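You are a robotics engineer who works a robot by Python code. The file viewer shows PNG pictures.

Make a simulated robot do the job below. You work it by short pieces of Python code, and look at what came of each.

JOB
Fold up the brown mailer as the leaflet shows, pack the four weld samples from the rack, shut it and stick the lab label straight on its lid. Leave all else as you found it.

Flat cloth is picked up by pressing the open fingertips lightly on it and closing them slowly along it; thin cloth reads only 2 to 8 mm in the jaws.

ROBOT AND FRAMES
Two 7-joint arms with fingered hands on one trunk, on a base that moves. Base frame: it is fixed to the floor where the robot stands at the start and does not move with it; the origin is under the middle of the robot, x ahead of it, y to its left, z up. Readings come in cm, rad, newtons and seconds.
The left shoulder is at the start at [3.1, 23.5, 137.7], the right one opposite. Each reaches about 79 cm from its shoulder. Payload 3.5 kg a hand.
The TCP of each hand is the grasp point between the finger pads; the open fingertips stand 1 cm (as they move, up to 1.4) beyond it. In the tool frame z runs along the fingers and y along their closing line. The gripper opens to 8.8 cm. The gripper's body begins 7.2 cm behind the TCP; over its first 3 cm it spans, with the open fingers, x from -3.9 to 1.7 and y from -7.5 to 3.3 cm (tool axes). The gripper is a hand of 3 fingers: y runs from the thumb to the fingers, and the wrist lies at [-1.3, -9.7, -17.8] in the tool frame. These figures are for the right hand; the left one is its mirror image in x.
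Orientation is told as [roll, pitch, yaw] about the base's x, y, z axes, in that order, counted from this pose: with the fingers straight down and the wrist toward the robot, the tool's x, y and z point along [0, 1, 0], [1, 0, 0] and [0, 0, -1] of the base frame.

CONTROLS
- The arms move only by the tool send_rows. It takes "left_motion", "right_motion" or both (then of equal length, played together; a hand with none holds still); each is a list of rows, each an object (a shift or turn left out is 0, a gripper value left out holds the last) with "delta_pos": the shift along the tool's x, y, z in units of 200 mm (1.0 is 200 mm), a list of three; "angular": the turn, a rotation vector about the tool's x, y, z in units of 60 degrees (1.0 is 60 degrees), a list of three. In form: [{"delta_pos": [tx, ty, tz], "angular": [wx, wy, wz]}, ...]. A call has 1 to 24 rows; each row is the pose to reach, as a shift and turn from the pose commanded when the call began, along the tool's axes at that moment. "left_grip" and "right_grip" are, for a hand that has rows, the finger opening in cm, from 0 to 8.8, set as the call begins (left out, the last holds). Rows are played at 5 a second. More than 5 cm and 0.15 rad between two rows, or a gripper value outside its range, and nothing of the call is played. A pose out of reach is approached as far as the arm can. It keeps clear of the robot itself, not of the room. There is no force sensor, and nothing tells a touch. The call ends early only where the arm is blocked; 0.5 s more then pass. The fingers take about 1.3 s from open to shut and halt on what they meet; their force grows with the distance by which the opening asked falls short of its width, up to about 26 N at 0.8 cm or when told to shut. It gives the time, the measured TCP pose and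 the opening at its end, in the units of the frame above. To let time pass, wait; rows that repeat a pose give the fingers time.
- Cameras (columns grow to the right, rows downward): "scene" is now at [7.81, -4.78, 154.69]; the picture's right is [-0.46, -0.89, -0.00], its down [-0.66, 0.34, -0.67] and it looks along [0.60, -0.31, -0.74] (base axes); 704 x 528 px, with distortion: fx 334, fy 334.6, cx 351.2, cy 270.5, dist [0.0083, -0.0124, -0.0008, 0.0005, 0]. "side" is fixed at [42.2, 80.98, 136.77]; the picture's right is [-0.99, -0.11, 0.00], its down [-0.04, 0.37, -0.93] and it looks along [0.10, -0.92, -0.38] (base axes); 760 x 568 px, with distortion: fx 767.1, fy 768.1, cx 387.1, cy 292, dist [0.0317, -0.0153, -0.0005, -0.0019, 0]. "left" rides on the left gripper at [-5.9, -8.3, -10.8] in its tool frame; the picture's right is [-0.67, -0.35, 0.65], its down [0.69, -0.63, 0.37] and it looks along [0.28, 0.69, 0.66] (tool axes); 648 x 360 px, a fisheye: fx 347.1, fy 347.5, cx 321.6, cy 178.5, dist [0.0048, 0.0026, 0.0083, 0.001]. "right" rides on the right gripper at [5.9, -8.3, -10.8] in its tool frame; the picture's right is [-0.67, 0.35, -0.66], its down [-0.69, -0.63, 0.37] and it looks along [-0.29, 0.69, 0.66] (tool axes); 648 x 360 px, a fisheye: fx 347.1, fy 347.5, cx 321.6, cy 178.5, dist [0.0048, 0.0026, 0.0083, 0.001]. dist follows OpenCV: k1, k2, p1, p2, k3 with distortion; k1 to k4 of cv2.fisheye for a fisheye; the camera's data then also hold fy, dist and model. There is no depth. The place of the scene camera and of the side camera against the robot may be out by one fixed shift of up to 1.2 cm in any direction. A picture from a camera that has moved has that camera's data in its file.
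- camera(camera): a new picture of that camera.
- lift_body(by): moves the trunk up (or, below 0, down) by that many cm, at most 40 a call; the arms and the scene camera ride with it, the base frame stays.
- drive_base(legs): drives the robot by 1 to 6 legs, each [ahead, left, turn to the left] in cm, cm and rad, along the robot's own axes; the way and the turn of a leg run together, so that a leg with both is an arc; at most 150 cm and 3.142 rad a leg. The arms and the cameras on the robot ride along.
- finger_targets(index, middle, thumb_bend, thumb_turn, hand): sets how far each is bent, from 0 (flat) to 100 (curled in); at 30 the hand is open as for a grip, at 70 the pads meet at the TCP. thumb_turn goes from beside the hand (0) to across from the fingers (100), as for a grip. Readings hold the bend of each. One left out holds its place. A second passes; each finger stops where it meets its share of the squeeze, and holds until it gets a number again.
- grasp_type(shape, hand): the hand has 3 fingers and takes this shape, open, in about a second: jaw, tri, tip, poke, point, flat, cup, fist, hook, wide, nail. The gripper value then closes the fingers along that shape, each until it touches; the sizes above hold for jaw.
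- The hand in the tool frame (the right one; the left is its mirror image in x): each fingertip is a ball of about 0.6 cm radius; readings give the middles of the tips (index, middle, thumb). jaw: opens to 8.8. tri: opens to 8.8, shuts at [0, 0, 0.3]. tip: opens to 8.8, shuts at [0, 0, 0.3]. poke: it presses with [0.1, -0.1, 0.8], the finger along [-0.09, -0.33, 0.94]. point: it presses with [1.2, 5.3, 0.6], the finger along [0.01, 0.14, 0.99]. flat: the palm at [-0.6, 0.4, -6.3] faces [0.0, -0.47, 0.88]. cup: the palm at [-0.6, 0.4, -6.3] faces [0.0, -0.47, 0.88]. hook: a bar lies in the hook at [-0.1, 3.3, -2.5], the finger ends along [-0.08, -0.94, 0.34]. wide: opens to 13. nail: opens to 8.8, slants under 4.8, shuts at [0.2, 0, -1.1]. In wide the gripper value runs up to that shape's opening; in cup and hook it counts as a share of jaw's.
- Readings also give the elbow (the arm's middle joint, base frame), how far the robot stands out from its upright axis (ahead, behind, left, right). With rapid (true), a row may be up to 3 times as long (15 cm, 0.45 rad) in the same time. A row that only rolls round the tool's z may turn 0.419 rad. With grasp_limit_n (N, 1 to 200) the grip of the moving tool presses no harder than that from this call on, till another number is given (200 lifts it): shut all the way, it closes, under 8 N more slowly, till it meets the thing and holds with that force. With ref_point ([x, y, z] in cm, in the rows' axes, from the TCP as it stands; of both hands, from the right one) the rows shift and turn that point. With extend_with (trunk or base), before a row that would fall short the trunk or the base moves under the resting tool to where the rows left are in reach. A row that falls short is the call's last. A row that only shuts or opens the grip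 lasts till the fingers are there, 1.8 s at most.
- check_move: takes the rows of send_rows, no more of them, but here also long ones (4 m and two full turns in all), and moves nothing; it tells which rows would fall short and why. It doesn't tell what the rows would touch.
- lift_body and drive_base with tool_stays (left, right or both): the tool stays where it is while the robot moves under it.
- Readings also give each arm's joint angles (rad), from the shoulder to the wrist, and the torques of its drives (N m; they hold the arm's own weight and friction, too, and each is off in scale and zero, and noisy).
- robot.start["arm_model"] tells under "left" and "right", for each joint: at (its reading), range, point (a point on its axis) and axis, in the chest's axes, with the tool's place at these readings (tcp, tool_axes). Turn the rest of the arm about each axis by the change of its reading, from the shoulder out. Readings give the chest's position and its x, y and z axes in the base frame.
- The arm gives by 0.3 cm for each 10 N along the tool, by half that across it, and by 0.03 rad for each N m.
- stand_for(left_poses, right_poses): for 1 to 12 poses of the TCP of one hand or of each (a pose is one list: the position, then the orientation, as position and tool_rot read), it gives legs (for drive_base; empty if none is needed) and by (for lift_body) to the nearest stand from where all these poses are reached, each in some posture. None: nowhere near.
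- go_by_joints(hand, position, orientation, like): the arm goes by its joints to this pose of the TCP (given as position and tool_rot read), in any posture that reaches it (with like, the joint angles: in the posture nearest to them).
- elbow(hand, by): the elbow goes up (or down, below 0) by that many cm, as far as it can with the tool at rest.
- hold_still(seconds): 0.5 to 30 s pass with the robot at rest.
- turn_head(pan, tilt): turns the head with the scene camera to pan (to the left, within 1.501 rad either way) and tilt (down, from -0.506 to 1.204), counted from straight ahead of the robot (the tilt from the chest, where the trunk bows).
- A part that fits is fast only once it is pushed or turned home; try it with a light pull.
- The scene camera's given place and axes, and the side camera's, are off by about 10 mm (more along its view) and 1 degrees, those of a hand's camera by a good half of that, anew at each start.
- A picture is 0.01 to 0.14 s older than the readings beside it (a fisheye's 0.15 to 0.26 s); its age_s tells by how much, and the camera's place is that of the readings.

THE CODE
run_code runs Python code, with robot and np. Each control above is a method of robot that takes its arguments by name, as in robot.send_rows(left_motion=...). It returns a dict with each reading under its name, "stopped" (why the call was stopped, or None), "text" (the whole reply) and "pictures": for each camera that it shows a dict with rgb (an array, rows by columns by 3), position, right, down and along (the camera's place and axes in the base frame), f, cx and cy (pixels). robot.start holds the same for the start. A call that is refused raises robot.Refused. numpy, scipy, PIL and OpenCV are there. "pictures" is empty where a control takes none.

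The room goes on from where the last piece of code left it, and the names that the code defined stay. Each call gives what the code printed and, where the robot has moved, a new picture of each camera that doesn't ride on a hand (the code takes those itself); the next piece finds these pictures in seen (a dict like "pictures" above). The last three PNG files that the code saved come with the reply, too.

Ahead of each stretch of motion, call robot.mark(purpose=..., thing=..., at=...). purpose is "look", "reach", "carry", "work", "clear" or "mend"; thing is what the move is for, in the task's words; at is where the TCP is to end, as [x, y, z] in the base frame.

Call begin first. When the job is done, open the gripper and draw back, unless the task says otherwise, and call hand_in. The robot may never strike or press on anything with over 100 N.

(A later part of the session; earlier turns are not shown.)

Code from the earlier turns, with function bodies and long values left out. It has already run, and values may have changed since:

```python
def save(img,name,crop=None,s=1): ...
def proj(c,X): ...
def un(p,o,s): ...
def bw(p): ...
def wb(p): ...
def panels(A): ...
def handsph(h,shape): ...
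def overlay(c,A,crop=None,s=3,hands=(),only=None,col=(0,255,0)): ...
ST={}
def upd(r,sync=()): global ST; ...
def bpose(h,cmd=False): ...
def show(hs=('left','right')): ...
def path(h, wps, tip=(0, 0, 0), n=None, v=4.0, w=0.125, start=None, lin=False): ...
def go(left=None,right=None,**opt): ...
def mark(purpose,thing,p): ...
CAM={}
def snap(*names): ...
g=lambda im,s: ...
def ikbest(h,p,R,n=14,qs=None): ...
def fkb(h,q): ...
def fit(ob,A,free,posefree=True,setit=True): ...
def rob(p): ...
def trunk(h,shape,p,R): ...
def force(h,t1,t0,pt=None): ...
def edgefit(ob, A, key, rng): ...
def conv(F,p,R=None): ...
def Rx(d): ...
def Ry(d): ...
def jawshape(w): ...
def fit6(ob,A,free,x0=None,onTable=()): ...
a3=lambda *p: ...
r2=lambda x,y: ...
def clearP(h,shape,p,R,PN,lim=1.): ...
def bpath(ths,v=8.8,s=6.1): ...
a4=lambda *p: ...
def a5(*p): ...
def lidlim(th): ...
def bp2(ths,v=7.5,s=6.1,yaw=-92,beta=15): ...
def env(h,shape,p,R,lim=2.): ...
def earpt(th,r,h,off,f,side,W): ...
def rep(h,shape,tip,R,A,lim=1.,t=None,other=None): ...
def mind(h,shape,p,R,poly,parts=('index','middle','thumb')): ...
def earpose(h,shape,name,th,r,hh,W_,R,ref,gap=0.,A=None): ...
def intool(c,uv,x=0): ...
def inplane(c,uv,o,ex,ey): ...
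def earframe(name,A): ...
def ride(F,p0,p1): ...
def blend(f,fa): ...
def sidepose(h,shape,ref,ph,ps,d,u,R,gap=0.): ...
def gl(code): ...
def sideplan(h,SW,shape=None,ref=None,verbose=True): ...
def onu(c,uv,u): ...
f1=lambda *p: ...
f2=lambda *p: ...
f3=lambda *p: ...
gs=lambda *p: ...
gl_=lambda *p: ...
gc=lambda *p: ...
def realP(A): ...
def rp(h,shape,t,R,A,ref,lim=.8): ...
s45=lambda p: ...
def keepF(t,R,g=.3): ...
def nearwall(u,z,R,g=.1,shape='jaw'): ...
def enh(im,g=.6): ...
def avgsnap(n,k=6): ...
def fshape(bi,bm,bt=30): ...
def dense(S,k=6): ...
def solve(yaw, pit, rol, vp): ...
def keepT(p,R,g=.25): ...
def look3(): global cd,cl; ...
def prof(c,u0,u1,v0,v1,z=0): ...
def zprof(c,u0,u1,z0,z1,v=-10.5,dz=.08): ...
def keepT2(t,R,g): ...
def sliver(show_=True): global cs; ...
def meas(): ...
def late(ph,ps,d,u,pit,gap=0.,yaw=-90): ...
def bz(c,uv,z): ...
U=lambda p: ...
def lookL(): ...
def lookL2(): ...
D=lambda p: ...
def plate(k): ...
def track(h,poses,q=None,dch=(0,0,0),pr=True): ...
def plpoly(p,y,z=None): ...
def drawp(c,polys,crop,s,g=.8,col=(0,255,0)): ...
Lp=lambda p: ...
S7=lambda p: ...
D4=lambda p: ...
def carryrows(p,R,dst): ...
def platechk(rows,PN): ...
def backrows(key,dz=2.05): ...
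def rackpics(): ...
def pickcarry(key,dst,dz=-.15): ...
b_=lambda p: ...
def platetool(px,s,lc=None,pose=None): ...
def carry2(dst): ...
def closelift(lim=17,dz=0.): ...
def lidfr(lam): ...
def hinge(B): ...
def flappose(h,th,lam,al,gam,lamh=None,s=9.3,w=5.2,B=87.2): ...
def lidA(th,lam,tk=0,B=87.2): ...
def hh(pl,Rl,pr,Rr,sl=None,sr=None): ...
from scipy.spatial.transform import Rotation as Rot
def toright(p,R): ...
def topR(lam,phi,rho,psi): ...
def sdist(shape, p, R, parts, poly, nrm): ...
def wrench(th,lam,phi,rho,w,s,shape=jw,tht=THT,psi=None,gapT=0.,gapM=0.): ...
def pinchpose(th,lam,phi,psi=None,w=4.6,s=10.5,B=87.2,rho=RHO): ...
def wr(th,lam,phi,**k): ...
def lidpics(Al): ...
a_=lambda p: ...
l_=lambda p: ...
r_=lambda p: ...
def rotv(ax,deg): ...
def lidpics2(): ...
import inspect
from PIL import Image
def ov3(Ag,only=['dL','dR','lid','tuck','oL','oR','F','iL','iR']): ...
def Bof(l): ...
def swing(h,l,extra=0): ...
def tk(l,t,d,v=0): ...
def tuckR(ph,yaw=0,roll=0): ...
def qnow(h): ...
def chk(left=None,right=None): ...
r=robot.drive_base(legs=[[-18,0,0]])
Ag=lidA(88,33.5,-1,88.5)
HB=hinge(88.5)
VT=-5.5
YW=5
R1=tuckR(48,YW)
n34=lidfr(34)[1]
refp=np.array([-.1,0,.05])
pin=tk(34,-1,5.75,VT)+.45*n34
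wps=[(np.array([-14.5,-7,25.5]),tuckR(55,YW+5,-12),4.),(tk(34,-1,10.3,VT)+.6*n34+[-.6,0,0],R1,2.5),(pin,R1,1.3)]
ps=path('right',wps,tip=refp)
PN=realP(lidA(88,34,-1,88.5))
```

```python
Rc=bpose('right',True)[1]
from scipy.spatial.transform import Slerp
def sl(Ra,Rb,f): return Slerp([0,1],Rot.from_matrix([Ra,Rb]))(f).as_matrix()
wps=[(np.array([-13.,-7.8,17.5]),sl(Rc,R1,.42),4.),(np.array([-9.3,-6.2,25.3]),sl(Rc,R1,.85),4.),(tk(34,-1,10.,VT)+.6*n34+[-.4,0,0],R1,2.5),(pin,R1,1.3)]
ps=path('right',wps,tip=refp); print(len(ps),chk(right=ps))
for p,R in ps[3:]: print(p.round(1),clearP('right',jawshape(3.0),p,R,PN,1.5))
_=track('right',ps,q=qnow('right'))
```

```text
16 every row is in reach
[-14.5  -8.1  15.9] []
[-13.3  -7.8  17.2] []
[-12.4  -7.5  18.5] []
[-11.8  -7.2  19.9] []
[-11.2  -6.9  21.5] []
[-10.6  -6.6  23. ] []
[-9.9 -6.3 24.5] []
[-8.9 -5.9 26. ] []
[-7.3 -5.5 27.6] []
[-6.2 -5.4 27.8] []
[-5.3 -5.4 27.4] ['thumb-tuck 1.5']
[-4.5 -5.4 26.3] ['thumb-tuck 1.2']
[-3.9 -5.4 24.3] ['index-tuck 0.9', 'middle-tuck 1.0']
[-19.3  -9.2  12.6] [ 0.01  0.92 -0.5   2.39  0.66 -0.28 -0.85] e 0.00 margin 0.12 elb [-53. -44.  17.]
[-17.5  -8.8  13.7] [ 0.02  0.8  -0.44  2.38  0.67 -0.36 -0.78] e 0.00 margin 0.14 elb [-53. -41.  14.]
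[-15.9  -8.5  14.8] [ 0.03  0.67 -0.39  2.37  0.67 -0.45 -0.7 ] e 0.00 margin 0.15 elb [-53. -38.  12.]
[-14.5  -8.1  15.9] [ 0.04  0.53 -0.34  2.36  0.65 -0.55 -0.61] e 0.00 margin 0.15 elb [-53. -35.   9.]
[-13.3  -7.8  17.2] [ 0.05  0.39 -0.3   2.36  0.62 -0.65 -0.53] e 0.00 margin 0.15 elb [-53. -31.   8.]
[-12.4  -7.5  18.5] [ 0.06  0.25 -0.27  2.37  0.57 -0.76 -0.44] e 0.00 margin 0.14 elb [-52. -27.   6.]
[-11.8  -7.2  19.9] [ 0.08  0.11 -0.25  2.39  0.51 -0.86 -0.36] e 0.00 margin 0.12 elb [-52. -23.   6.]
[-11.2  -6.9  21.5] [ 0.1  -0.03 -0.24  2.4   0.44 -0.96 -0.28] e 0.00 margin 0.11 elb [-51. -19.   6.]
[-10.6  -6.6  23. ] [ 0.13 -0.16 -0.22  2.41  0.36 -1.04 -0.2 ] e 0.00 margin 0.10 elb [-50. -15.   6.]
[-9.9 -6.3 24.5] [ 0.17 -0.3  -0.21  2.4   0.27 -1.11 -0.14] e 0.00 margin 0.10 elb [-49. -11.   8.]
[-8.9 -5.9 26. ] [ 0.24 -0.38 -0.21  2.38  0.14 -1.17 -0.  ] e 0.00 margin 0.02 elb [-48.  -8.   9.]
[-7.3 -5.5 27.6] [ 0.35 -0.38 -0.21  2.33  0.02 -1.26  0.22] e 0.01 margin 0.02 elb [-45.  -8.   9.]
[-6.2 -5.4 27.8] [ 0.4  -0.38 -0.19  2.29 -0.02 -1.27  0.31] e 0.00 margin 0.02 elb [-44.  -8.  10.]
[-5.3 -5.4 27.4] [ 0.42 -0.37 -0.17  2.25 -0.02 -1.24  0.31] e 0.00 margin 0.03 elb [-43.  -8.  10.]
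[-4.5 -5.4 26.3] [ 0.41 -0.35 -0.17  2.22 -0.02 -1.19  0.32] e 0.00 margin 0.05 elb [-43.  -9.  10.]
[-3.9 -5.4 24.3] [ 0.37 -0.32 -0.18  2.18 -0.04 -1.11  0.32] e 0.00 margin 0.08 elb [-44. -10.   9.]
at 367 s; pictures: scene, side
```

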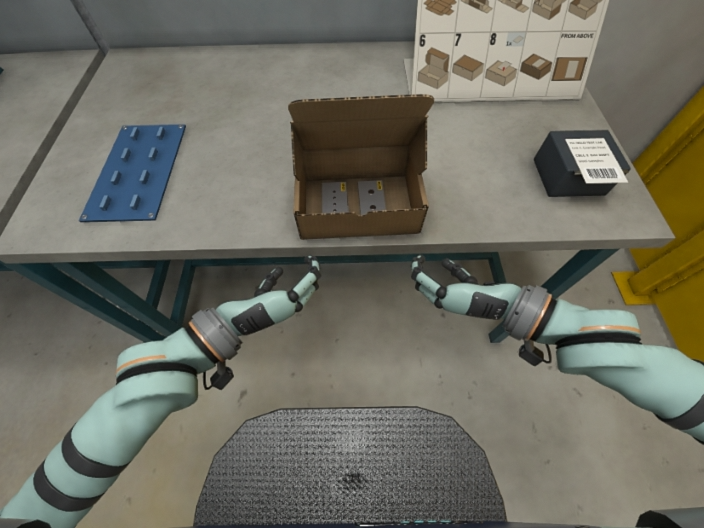

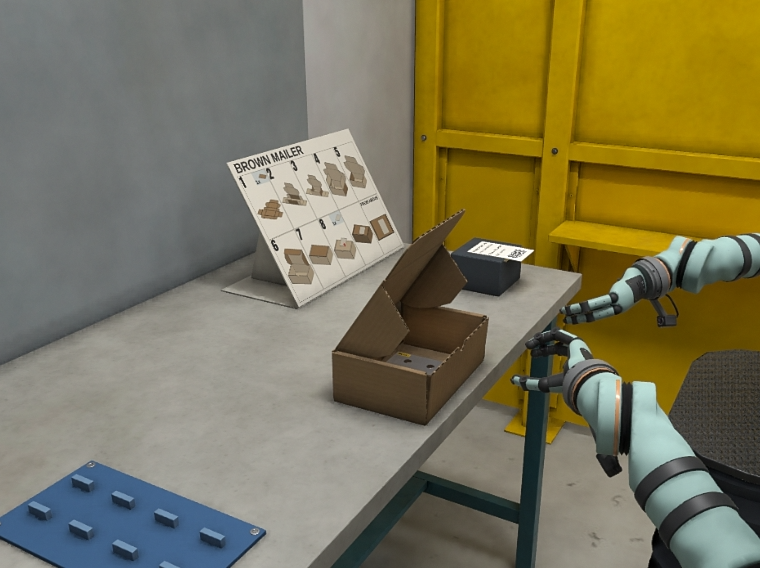

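```python
mark('reach','mailer tuck (front flap of the lid)',ps[-1][0])
r=go(right=ps,right_grip=3.6); print(r['stopped']); show(('right',))
def tpics(Ag=None):
    avgsnap('scene',3); snap('side','left','right')
    f=lambda n,crop,s,only: enh(overlay(CAM[n],Ag,crop,s,only=only if Ag else []),.8)
    Ag_=Ag
    Image.fromarray(enh(overlay(CAM['scene'],Ag,(270,80,470,270),5,only=['lid','tuck','F']),.8)).save('a.png')
    Image.fromarray(enh(overlay(CAM['side'],Ag,(320,190,560,440),4,only=['lid','tuck','F']),.8)).save('b.png')
    save(np.vstack([enh(overlay(CAM[h],Ag,(0,0,648,360),1.5,only=['lid','tuck','F']),.75) for h in ('left','right')]),'c.png',None,1)
tpics(lidA(88,34,-1,88.5))
```

```text
None
right jaw tcp [-4.04 -5.39 24.46] err [-0.11  0.01  0.12] 0.006 w 3.53 bend [54.0, 54.0, 54.0, 100.0]
   tips [[-2.28, -4.92, 26.05], [-2.12, -6.31, 25.96], [-5.49, -5.29, 22.43]] tool [[0.46, 2.35, 0.29], [-0.94, 2.4, 0.35], [0.07, -2.48, 0.28]] 
   q [0.559, 0.232, -0.469, 2.203, 0.007, -1.41, 1.08] elbow [-37.26 -24.87  10.08]
at 372 s; pictures: scene, side, a.png, b.png, c.png
```

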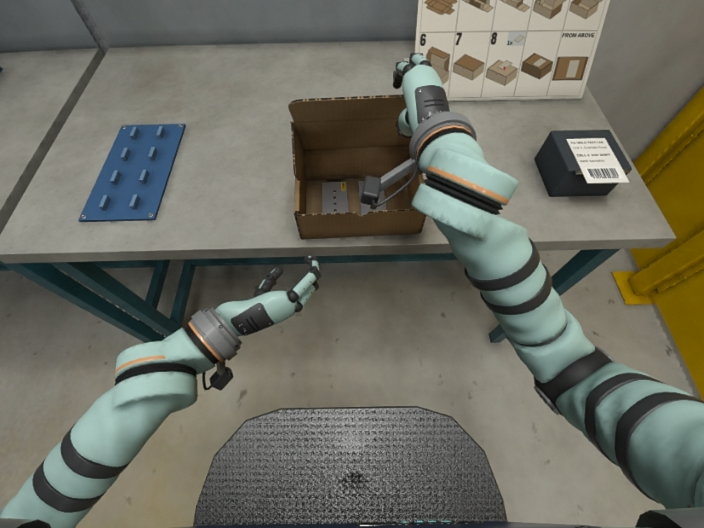

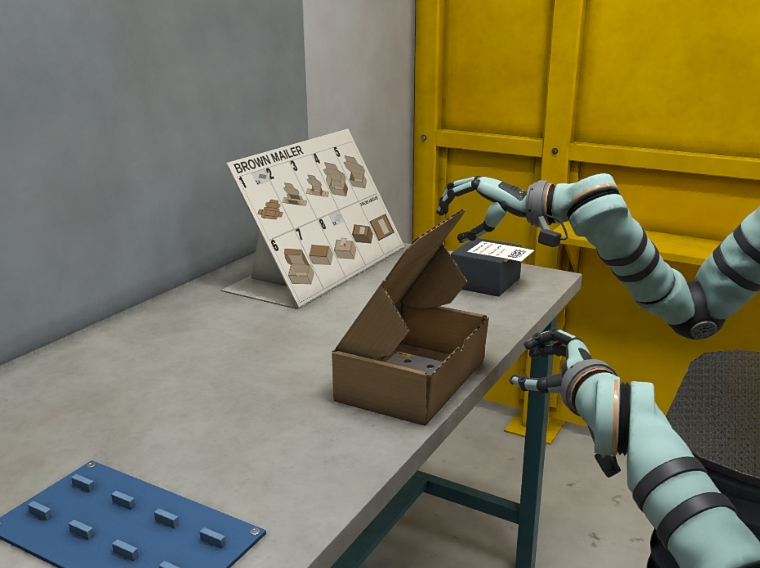

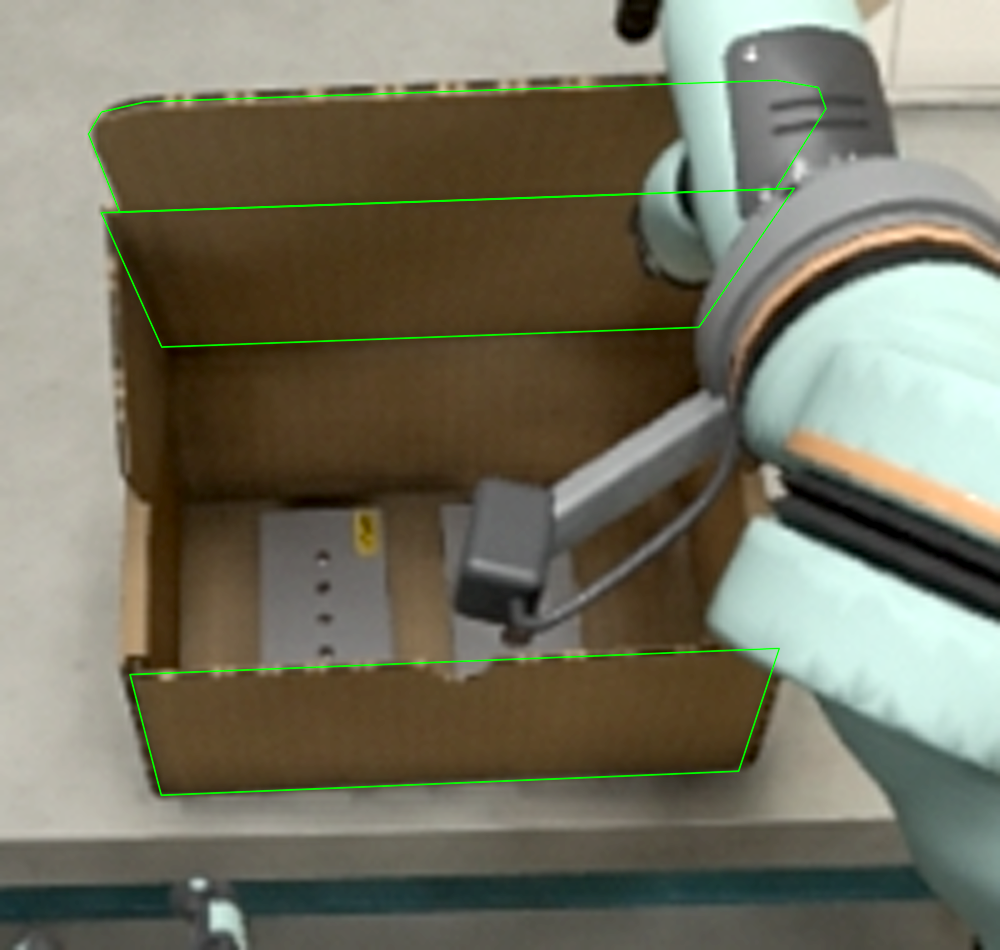

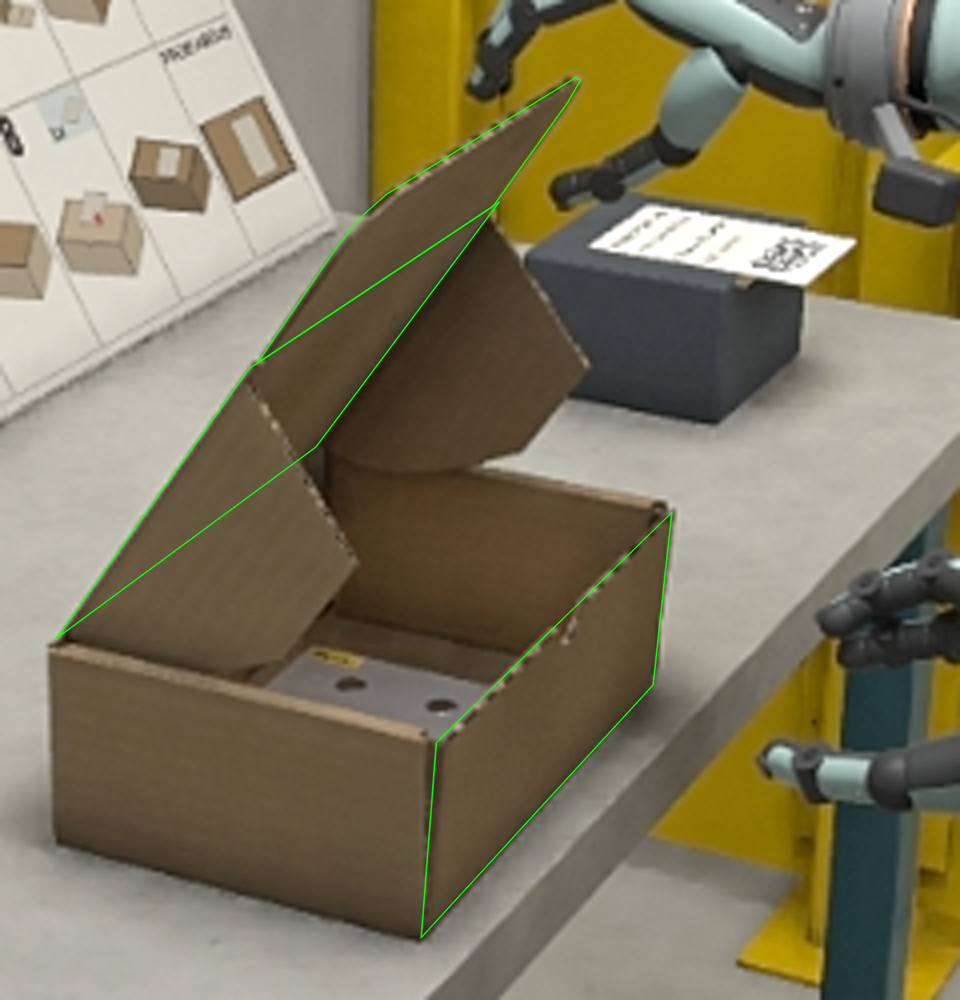

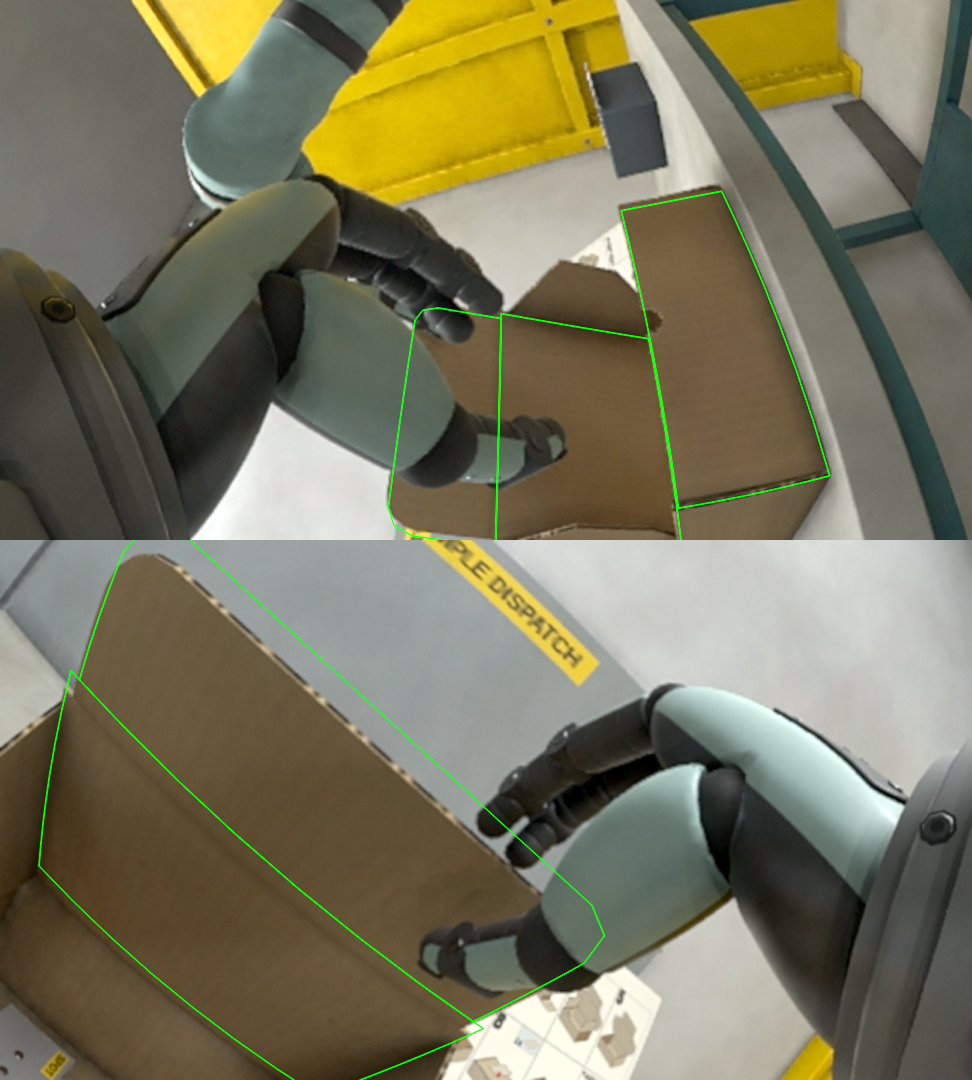

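```python
snap('right'); Ag=lidA(88,34,-1,88.5)
im=overlay(CAM['right'],Ag,(0,0,500,360),2,only=['lid','tuck','F']); Image.fromarray(enh(im,.75)).save('c.png'); print(CAM['right'].keys(), CAM['right'].get('age_s'))
```

```text
dict_keys(['position', 'right', 'down', 'along', 'f', 'cx', 'cy', 'fy', 'dist', 'model', 'age_s', 'rgb', 'name', 'raw']) 0.236
at 372 s; pictures: c.png
```

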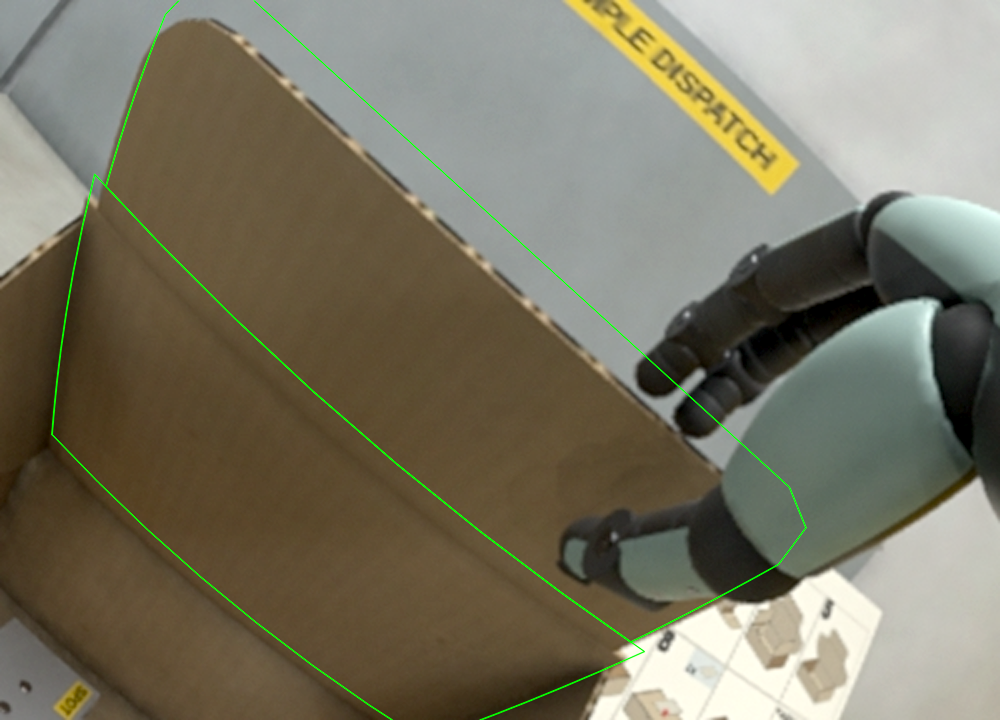

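```python
import cv2
def dots(name,P,crop,s,g=.8,col=(255,0,0),Ag=None,only=None):
    c=CAM[name]
    im=enh(overlay(c,Ag,crop,s,only=only) if Ag else np.array(Image.fromarray(c['rgb']).crop(crop).resize((int((crop[2]-crop[0])*s),int((crop[3]-crop[1])*s)),Image.BICUBIC)),g).copy()
    for p in P:
        uv=(proj(c,bw(np.array(p)))[0]+.5-np.array(crop[:2]))*s; cv2.circle(im,tuple(int(x) for x in uv),4,col,-1)
    return im
def tips(h): return np.array([wb(np.array(t)) for t in ST[h+'_fingertips']])
print(tips('right').round(2), CAM['side']['age_s'])
Image.fromarray(dots('side',list(tips('right'))+[tk(34,-1,7.3,-5.4),tk(34,-1,5.8,-5.4)],(410,160,520,260),9,Ag=Ag,only=['tuck'])).save('a.png')
```

```text
[[-55.59   7.78 -80.03]
 [-56.91   7.31 -79.97]
 [-54.18   3.15 -80.04]] 0.071
at 372 s; pictures: a.png
```

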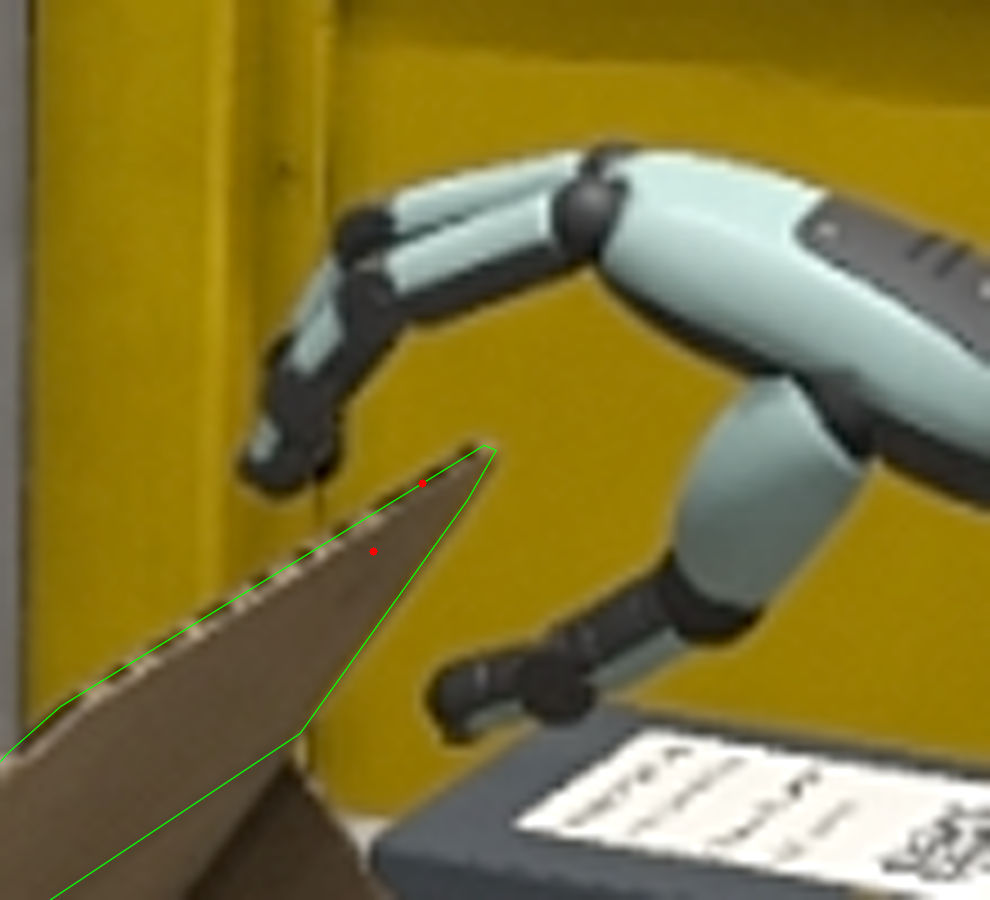

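```python
def tips(h):
    p,R=bpose(h); return np.array([p+R@np.array(t) for t in ST[h+'_fingertips']])
pc,Rc=bpose('right',True)
mark('work','mailer tuck: pinch and fold it in',tk(48,68,5.8,VT))
r=go(right=[(pc,Rc)]*6,right_grip=0,grasp_limit_n=8); print(r['stopped']); show(('right',))
tpics(lidA(88,35,0,88.5))
```

```text
None
right jaw tcp [-3.98 -5.42 24.44] err [-0.06 -0.01  0.1 ] 0.006 w 0.23 bend [70.0, 69.0, 70.0, 100.0]
Traceback (most recent call last):
  File "code267", line 5, in <module>
    r=go(right=[(pc,Rc)]*6,right_grip=0,grasp_limit_n=8); print(r['stopped']); show(('right',))
                                                                               ~~~~^^^^^^^^^^^^
TypeError: tips() takes 1 positional argument but 2 were given
at 375 s; pictures: scene, side
```

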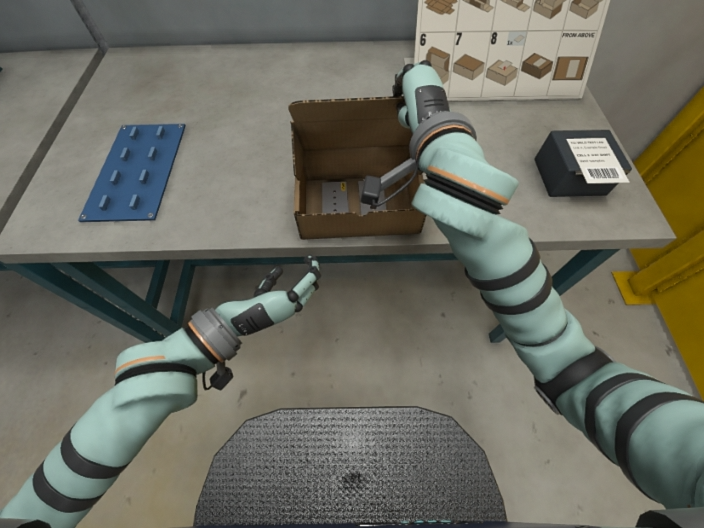

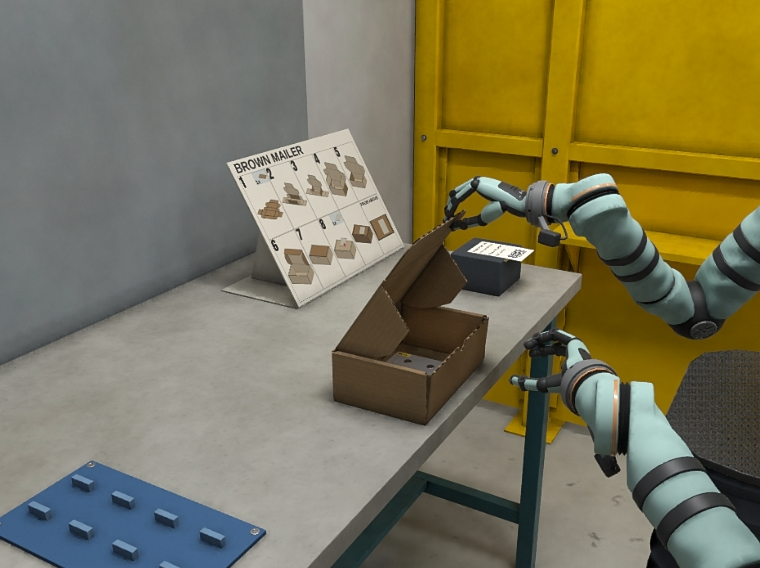

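```python
def tipsb(h):
    p,R=bpose(h); return np.array([p+R@np.array(t) for t in ST[h+'_fingertips']])
def show(hs=('left','right')):
    for h in hs:
        p,R=bpose(h); pc,Rc=bpose(h,True)
        print(h,ST[h+'_shape'],'tcp',p.round(2),'err',(p-pc).round(2),'%.3f'%np.linalg.norm(Rot.from_matrix(R@Rc.T).as_rotvec()),'w',ST[h+'_gripper_width'],'bend',ST[h+'_bend'])
        print('   tips',tipsb(h).round(2).tolist(),'tool',ST[h+'_fingertips'])
        print('   q',ST[h+'_joint angles'],'elbow',wb(np.array(ST[h+'_elbow'])).round(1))
users=[k for k,v in list(globals().items()) if inspect.isfunction(v) and 'tips' in v.__code__.co_names]; print(users)
show(('right',)); tpics(lidA(88,35,0,88.5))
```

```text
['tipmarks', 'addtip']
right jaw tcp [-3.98 -5.42 24.44] err [-0.06 -0.01  0.1 ] 0.006 w 0.23 bend [70.0, 69.0, 70.0, 100.0]
   tips [[-3.33, -4.77, 24.77], [-3.17, -6.33, 24.86], [-4.04, -5.39, 24.03]] tool [[0.62, 0.68, 0.32], [-0.93, 0.86, 0.25], [0.01, -0.34, 0.23]]
   q [0.559, 0.232, -0.469, 2.203, 0.009, -1.412, 1.08] elbow [-37.3 -24.9  10.1]
at 375 s; pictures: a.png, b.png, c.png
```

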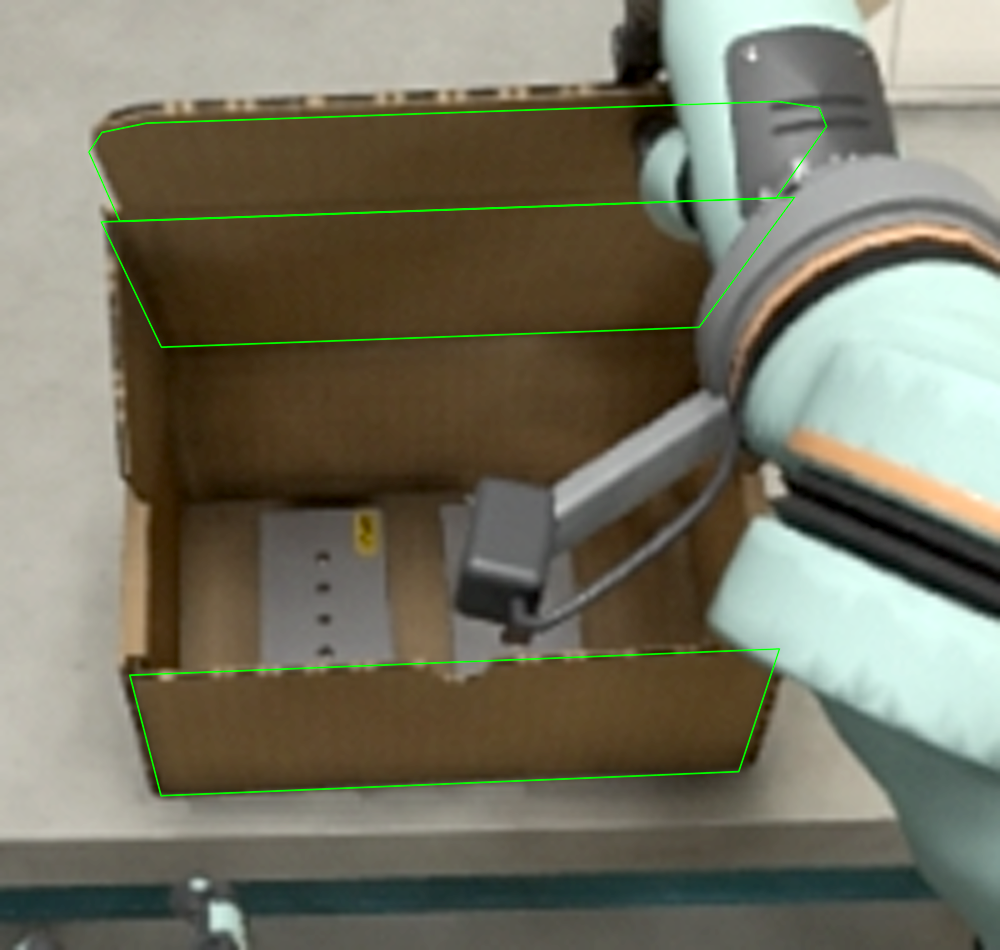

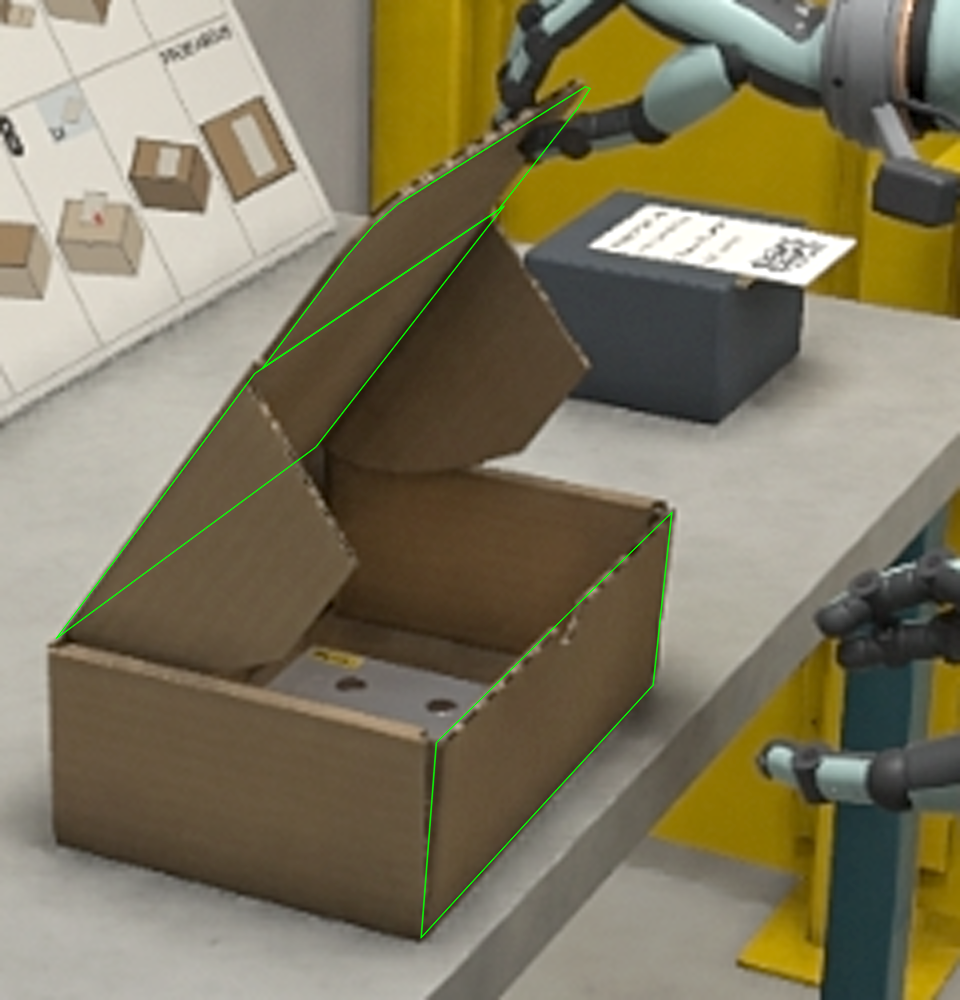

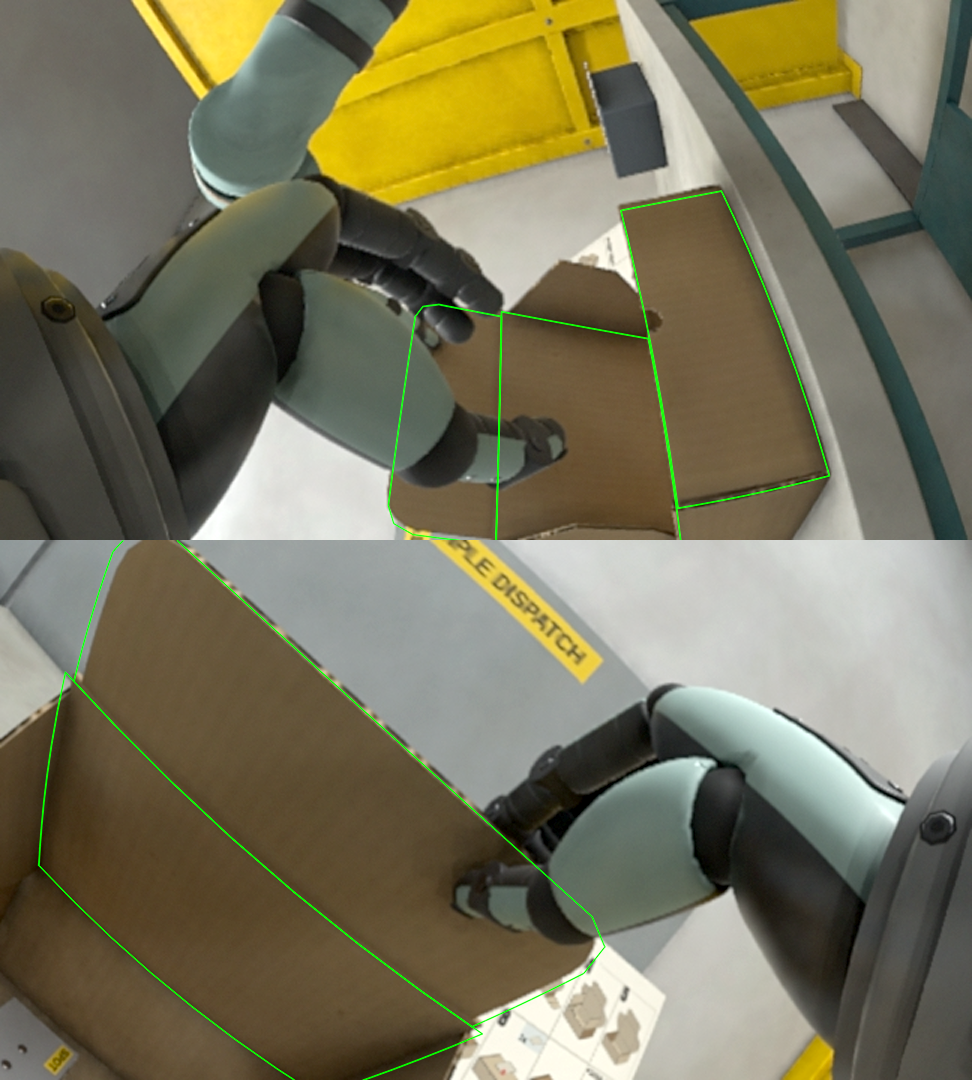

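```python
refp=np.array([-.1,.2,.1]); p,R=bpose('right'); P=p+R@refp; rr=np.hypot(P[0]-HB[0],P[2]-HB[2]); d0=rr-14.45; l0=np.degrees(np.arctan2(HB[0]-P[0],P[2]-HB[2])); print(d0,l0)
key=np.array([(l0,0,48),(42,8,56),(46,20,63),(48,42,73),(48,68,86)]); ts=np.array([0,3,5.5,8.5,12])
from scipy.interpolate import PchipInterpolator as PI_
f=PI_(ts,key); ps=[]
for t in range(1,13):
    l,ta,ph=f(t); R=tuckR(ph,YW); ps.append((tk(l,ta,d0-.05,P[1])-R@refp,R))
print(chk(right=ps))
r=go(right=ps+[ps[-1]]); print(r['stopped']); show(('right',)); tpics(lidA(88,48,68,88.5))
```

```text
5.870610475032336 34.38637652817896
every row is in reach
None
right jaw tcp [-8.57 -5.38 14.81] err [-0.18  0.04  0.14] 0.003 w 0.12 bend [69.0, 68.0, 70.0, 100.0]
   tips [[-8.32, -4.79, 15.57], [-8.01, -6.25, 15.6], [-8.32, -5.35, 14.47]] tool [[0.57, 0.77, 0.25], [-0.91, 0.83, 0.42], [0.0, -0.32, 0.27]]
   q [0.272, 0.375, -0.785, 1.803, -1.642, -1.047, 2.313] elbow [-46.3 -29.3   7.8]
at 377 s; pictures: scene, side, a.png, b.png, c.png
```

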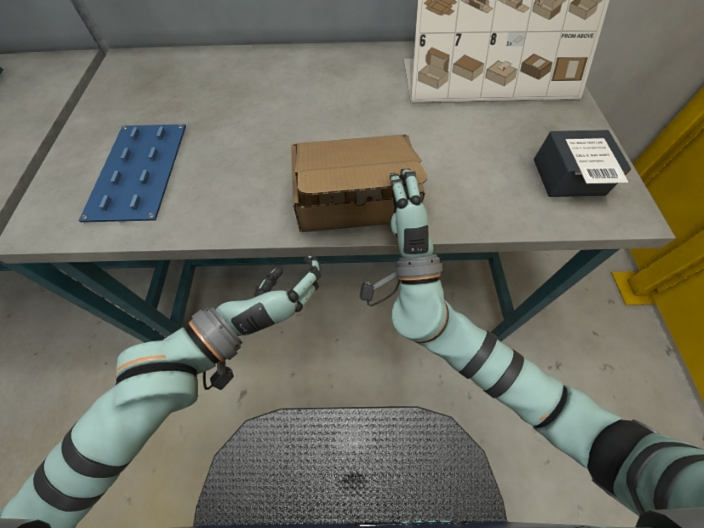

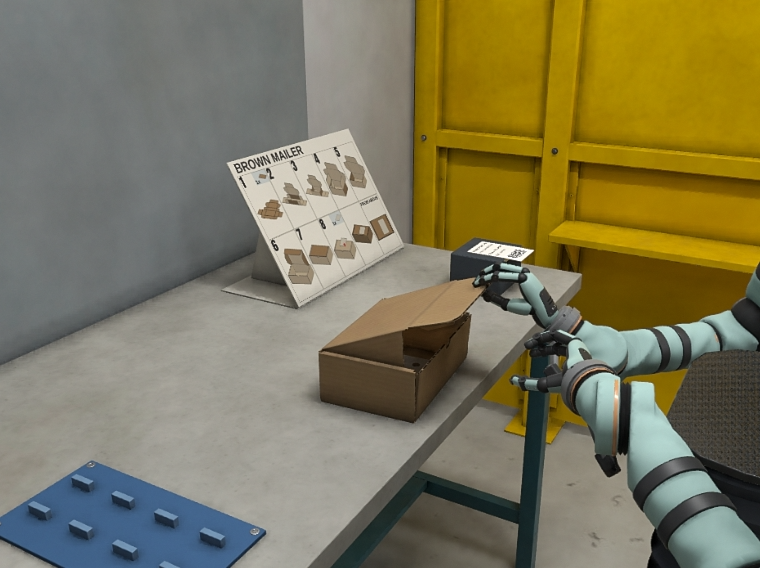

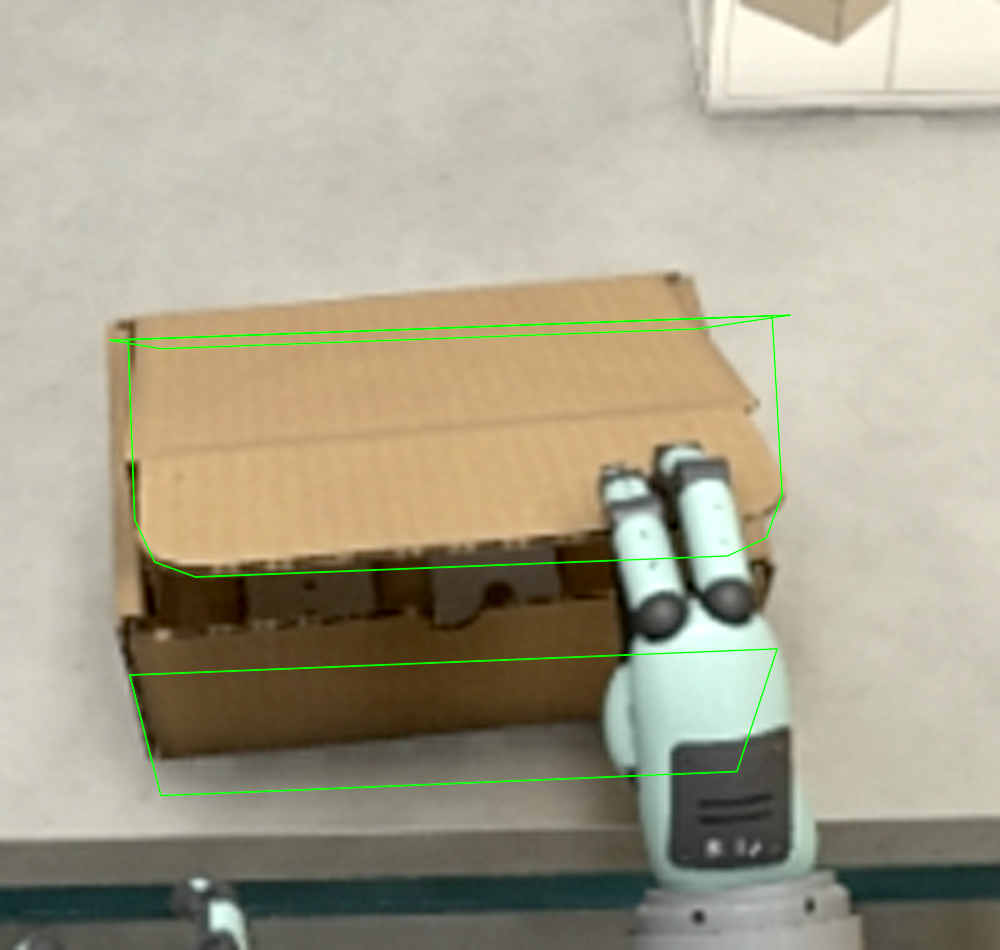

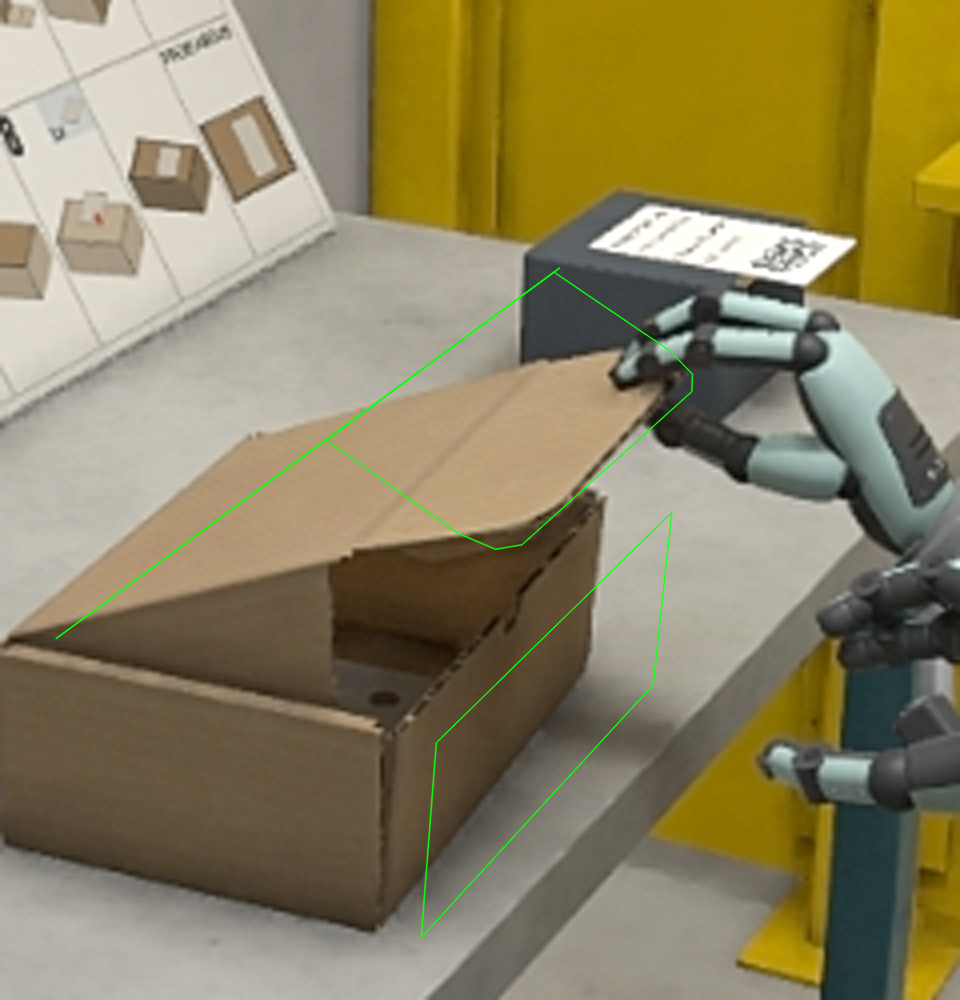

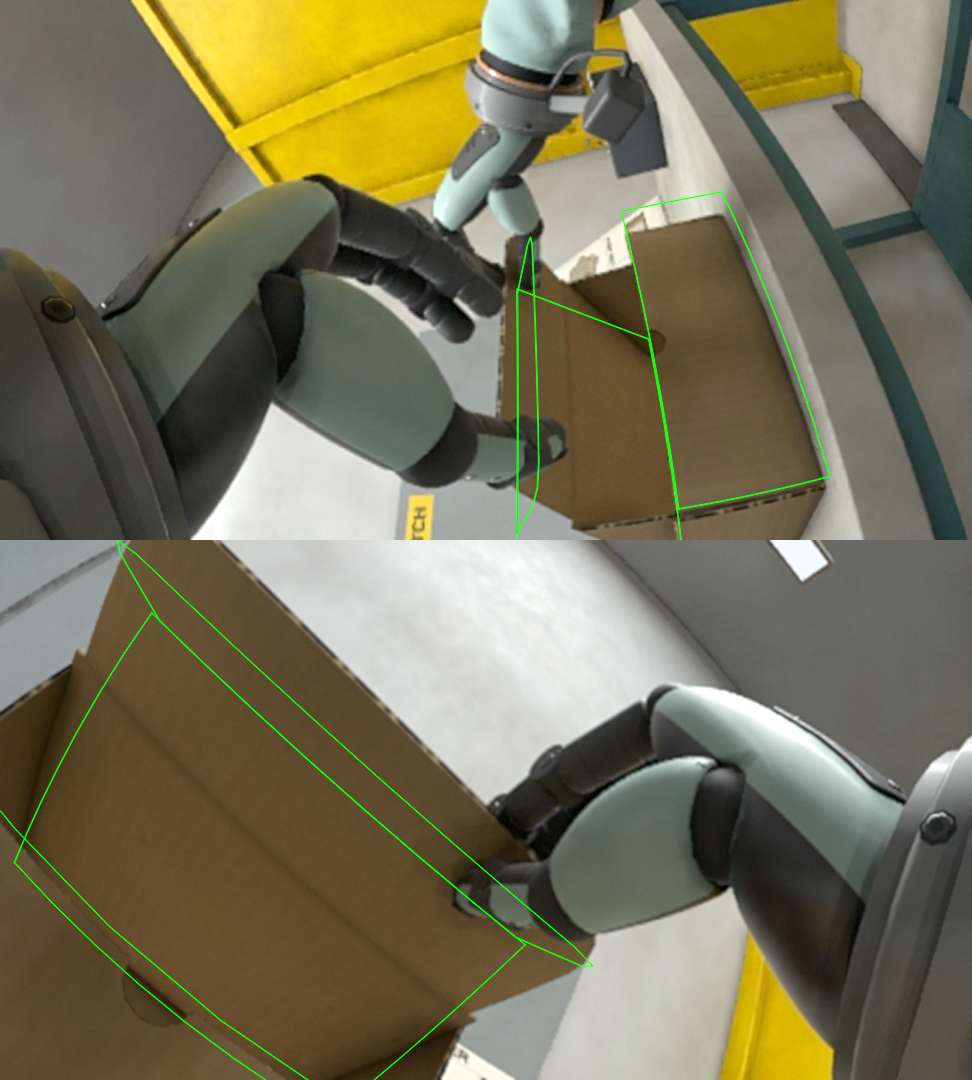

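```python
Ag=lidA(89,68,4,88.5); PN=panels(Ag)
for k in ('F','oL','oR'): print(k,PN[k].round(1).tolist())
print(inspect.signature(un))
save(enh(CAM['scene']['rgb'],.8),'a.png',(280,120,440,245),6.2)
save(enh(CAM['side']['rgb'],.8),'b.png',(310,260,510,430),5)
save(enh(CAM['left']['rgb'],.7),'c.png',(300,100,600,360),3.3)
```

```text
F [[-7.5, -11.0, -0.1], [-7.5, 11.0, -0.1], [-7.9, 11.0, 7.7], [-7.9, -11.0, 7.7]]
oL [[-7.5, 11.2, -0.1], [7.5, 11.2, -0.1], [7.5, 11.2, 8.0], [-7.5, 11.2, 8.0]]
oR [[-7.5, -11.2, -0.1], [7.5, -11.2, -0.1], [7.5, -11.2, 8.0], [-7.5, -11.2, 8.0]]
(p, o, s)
at 377 s; pictures: a.png, b.png, c.png
```

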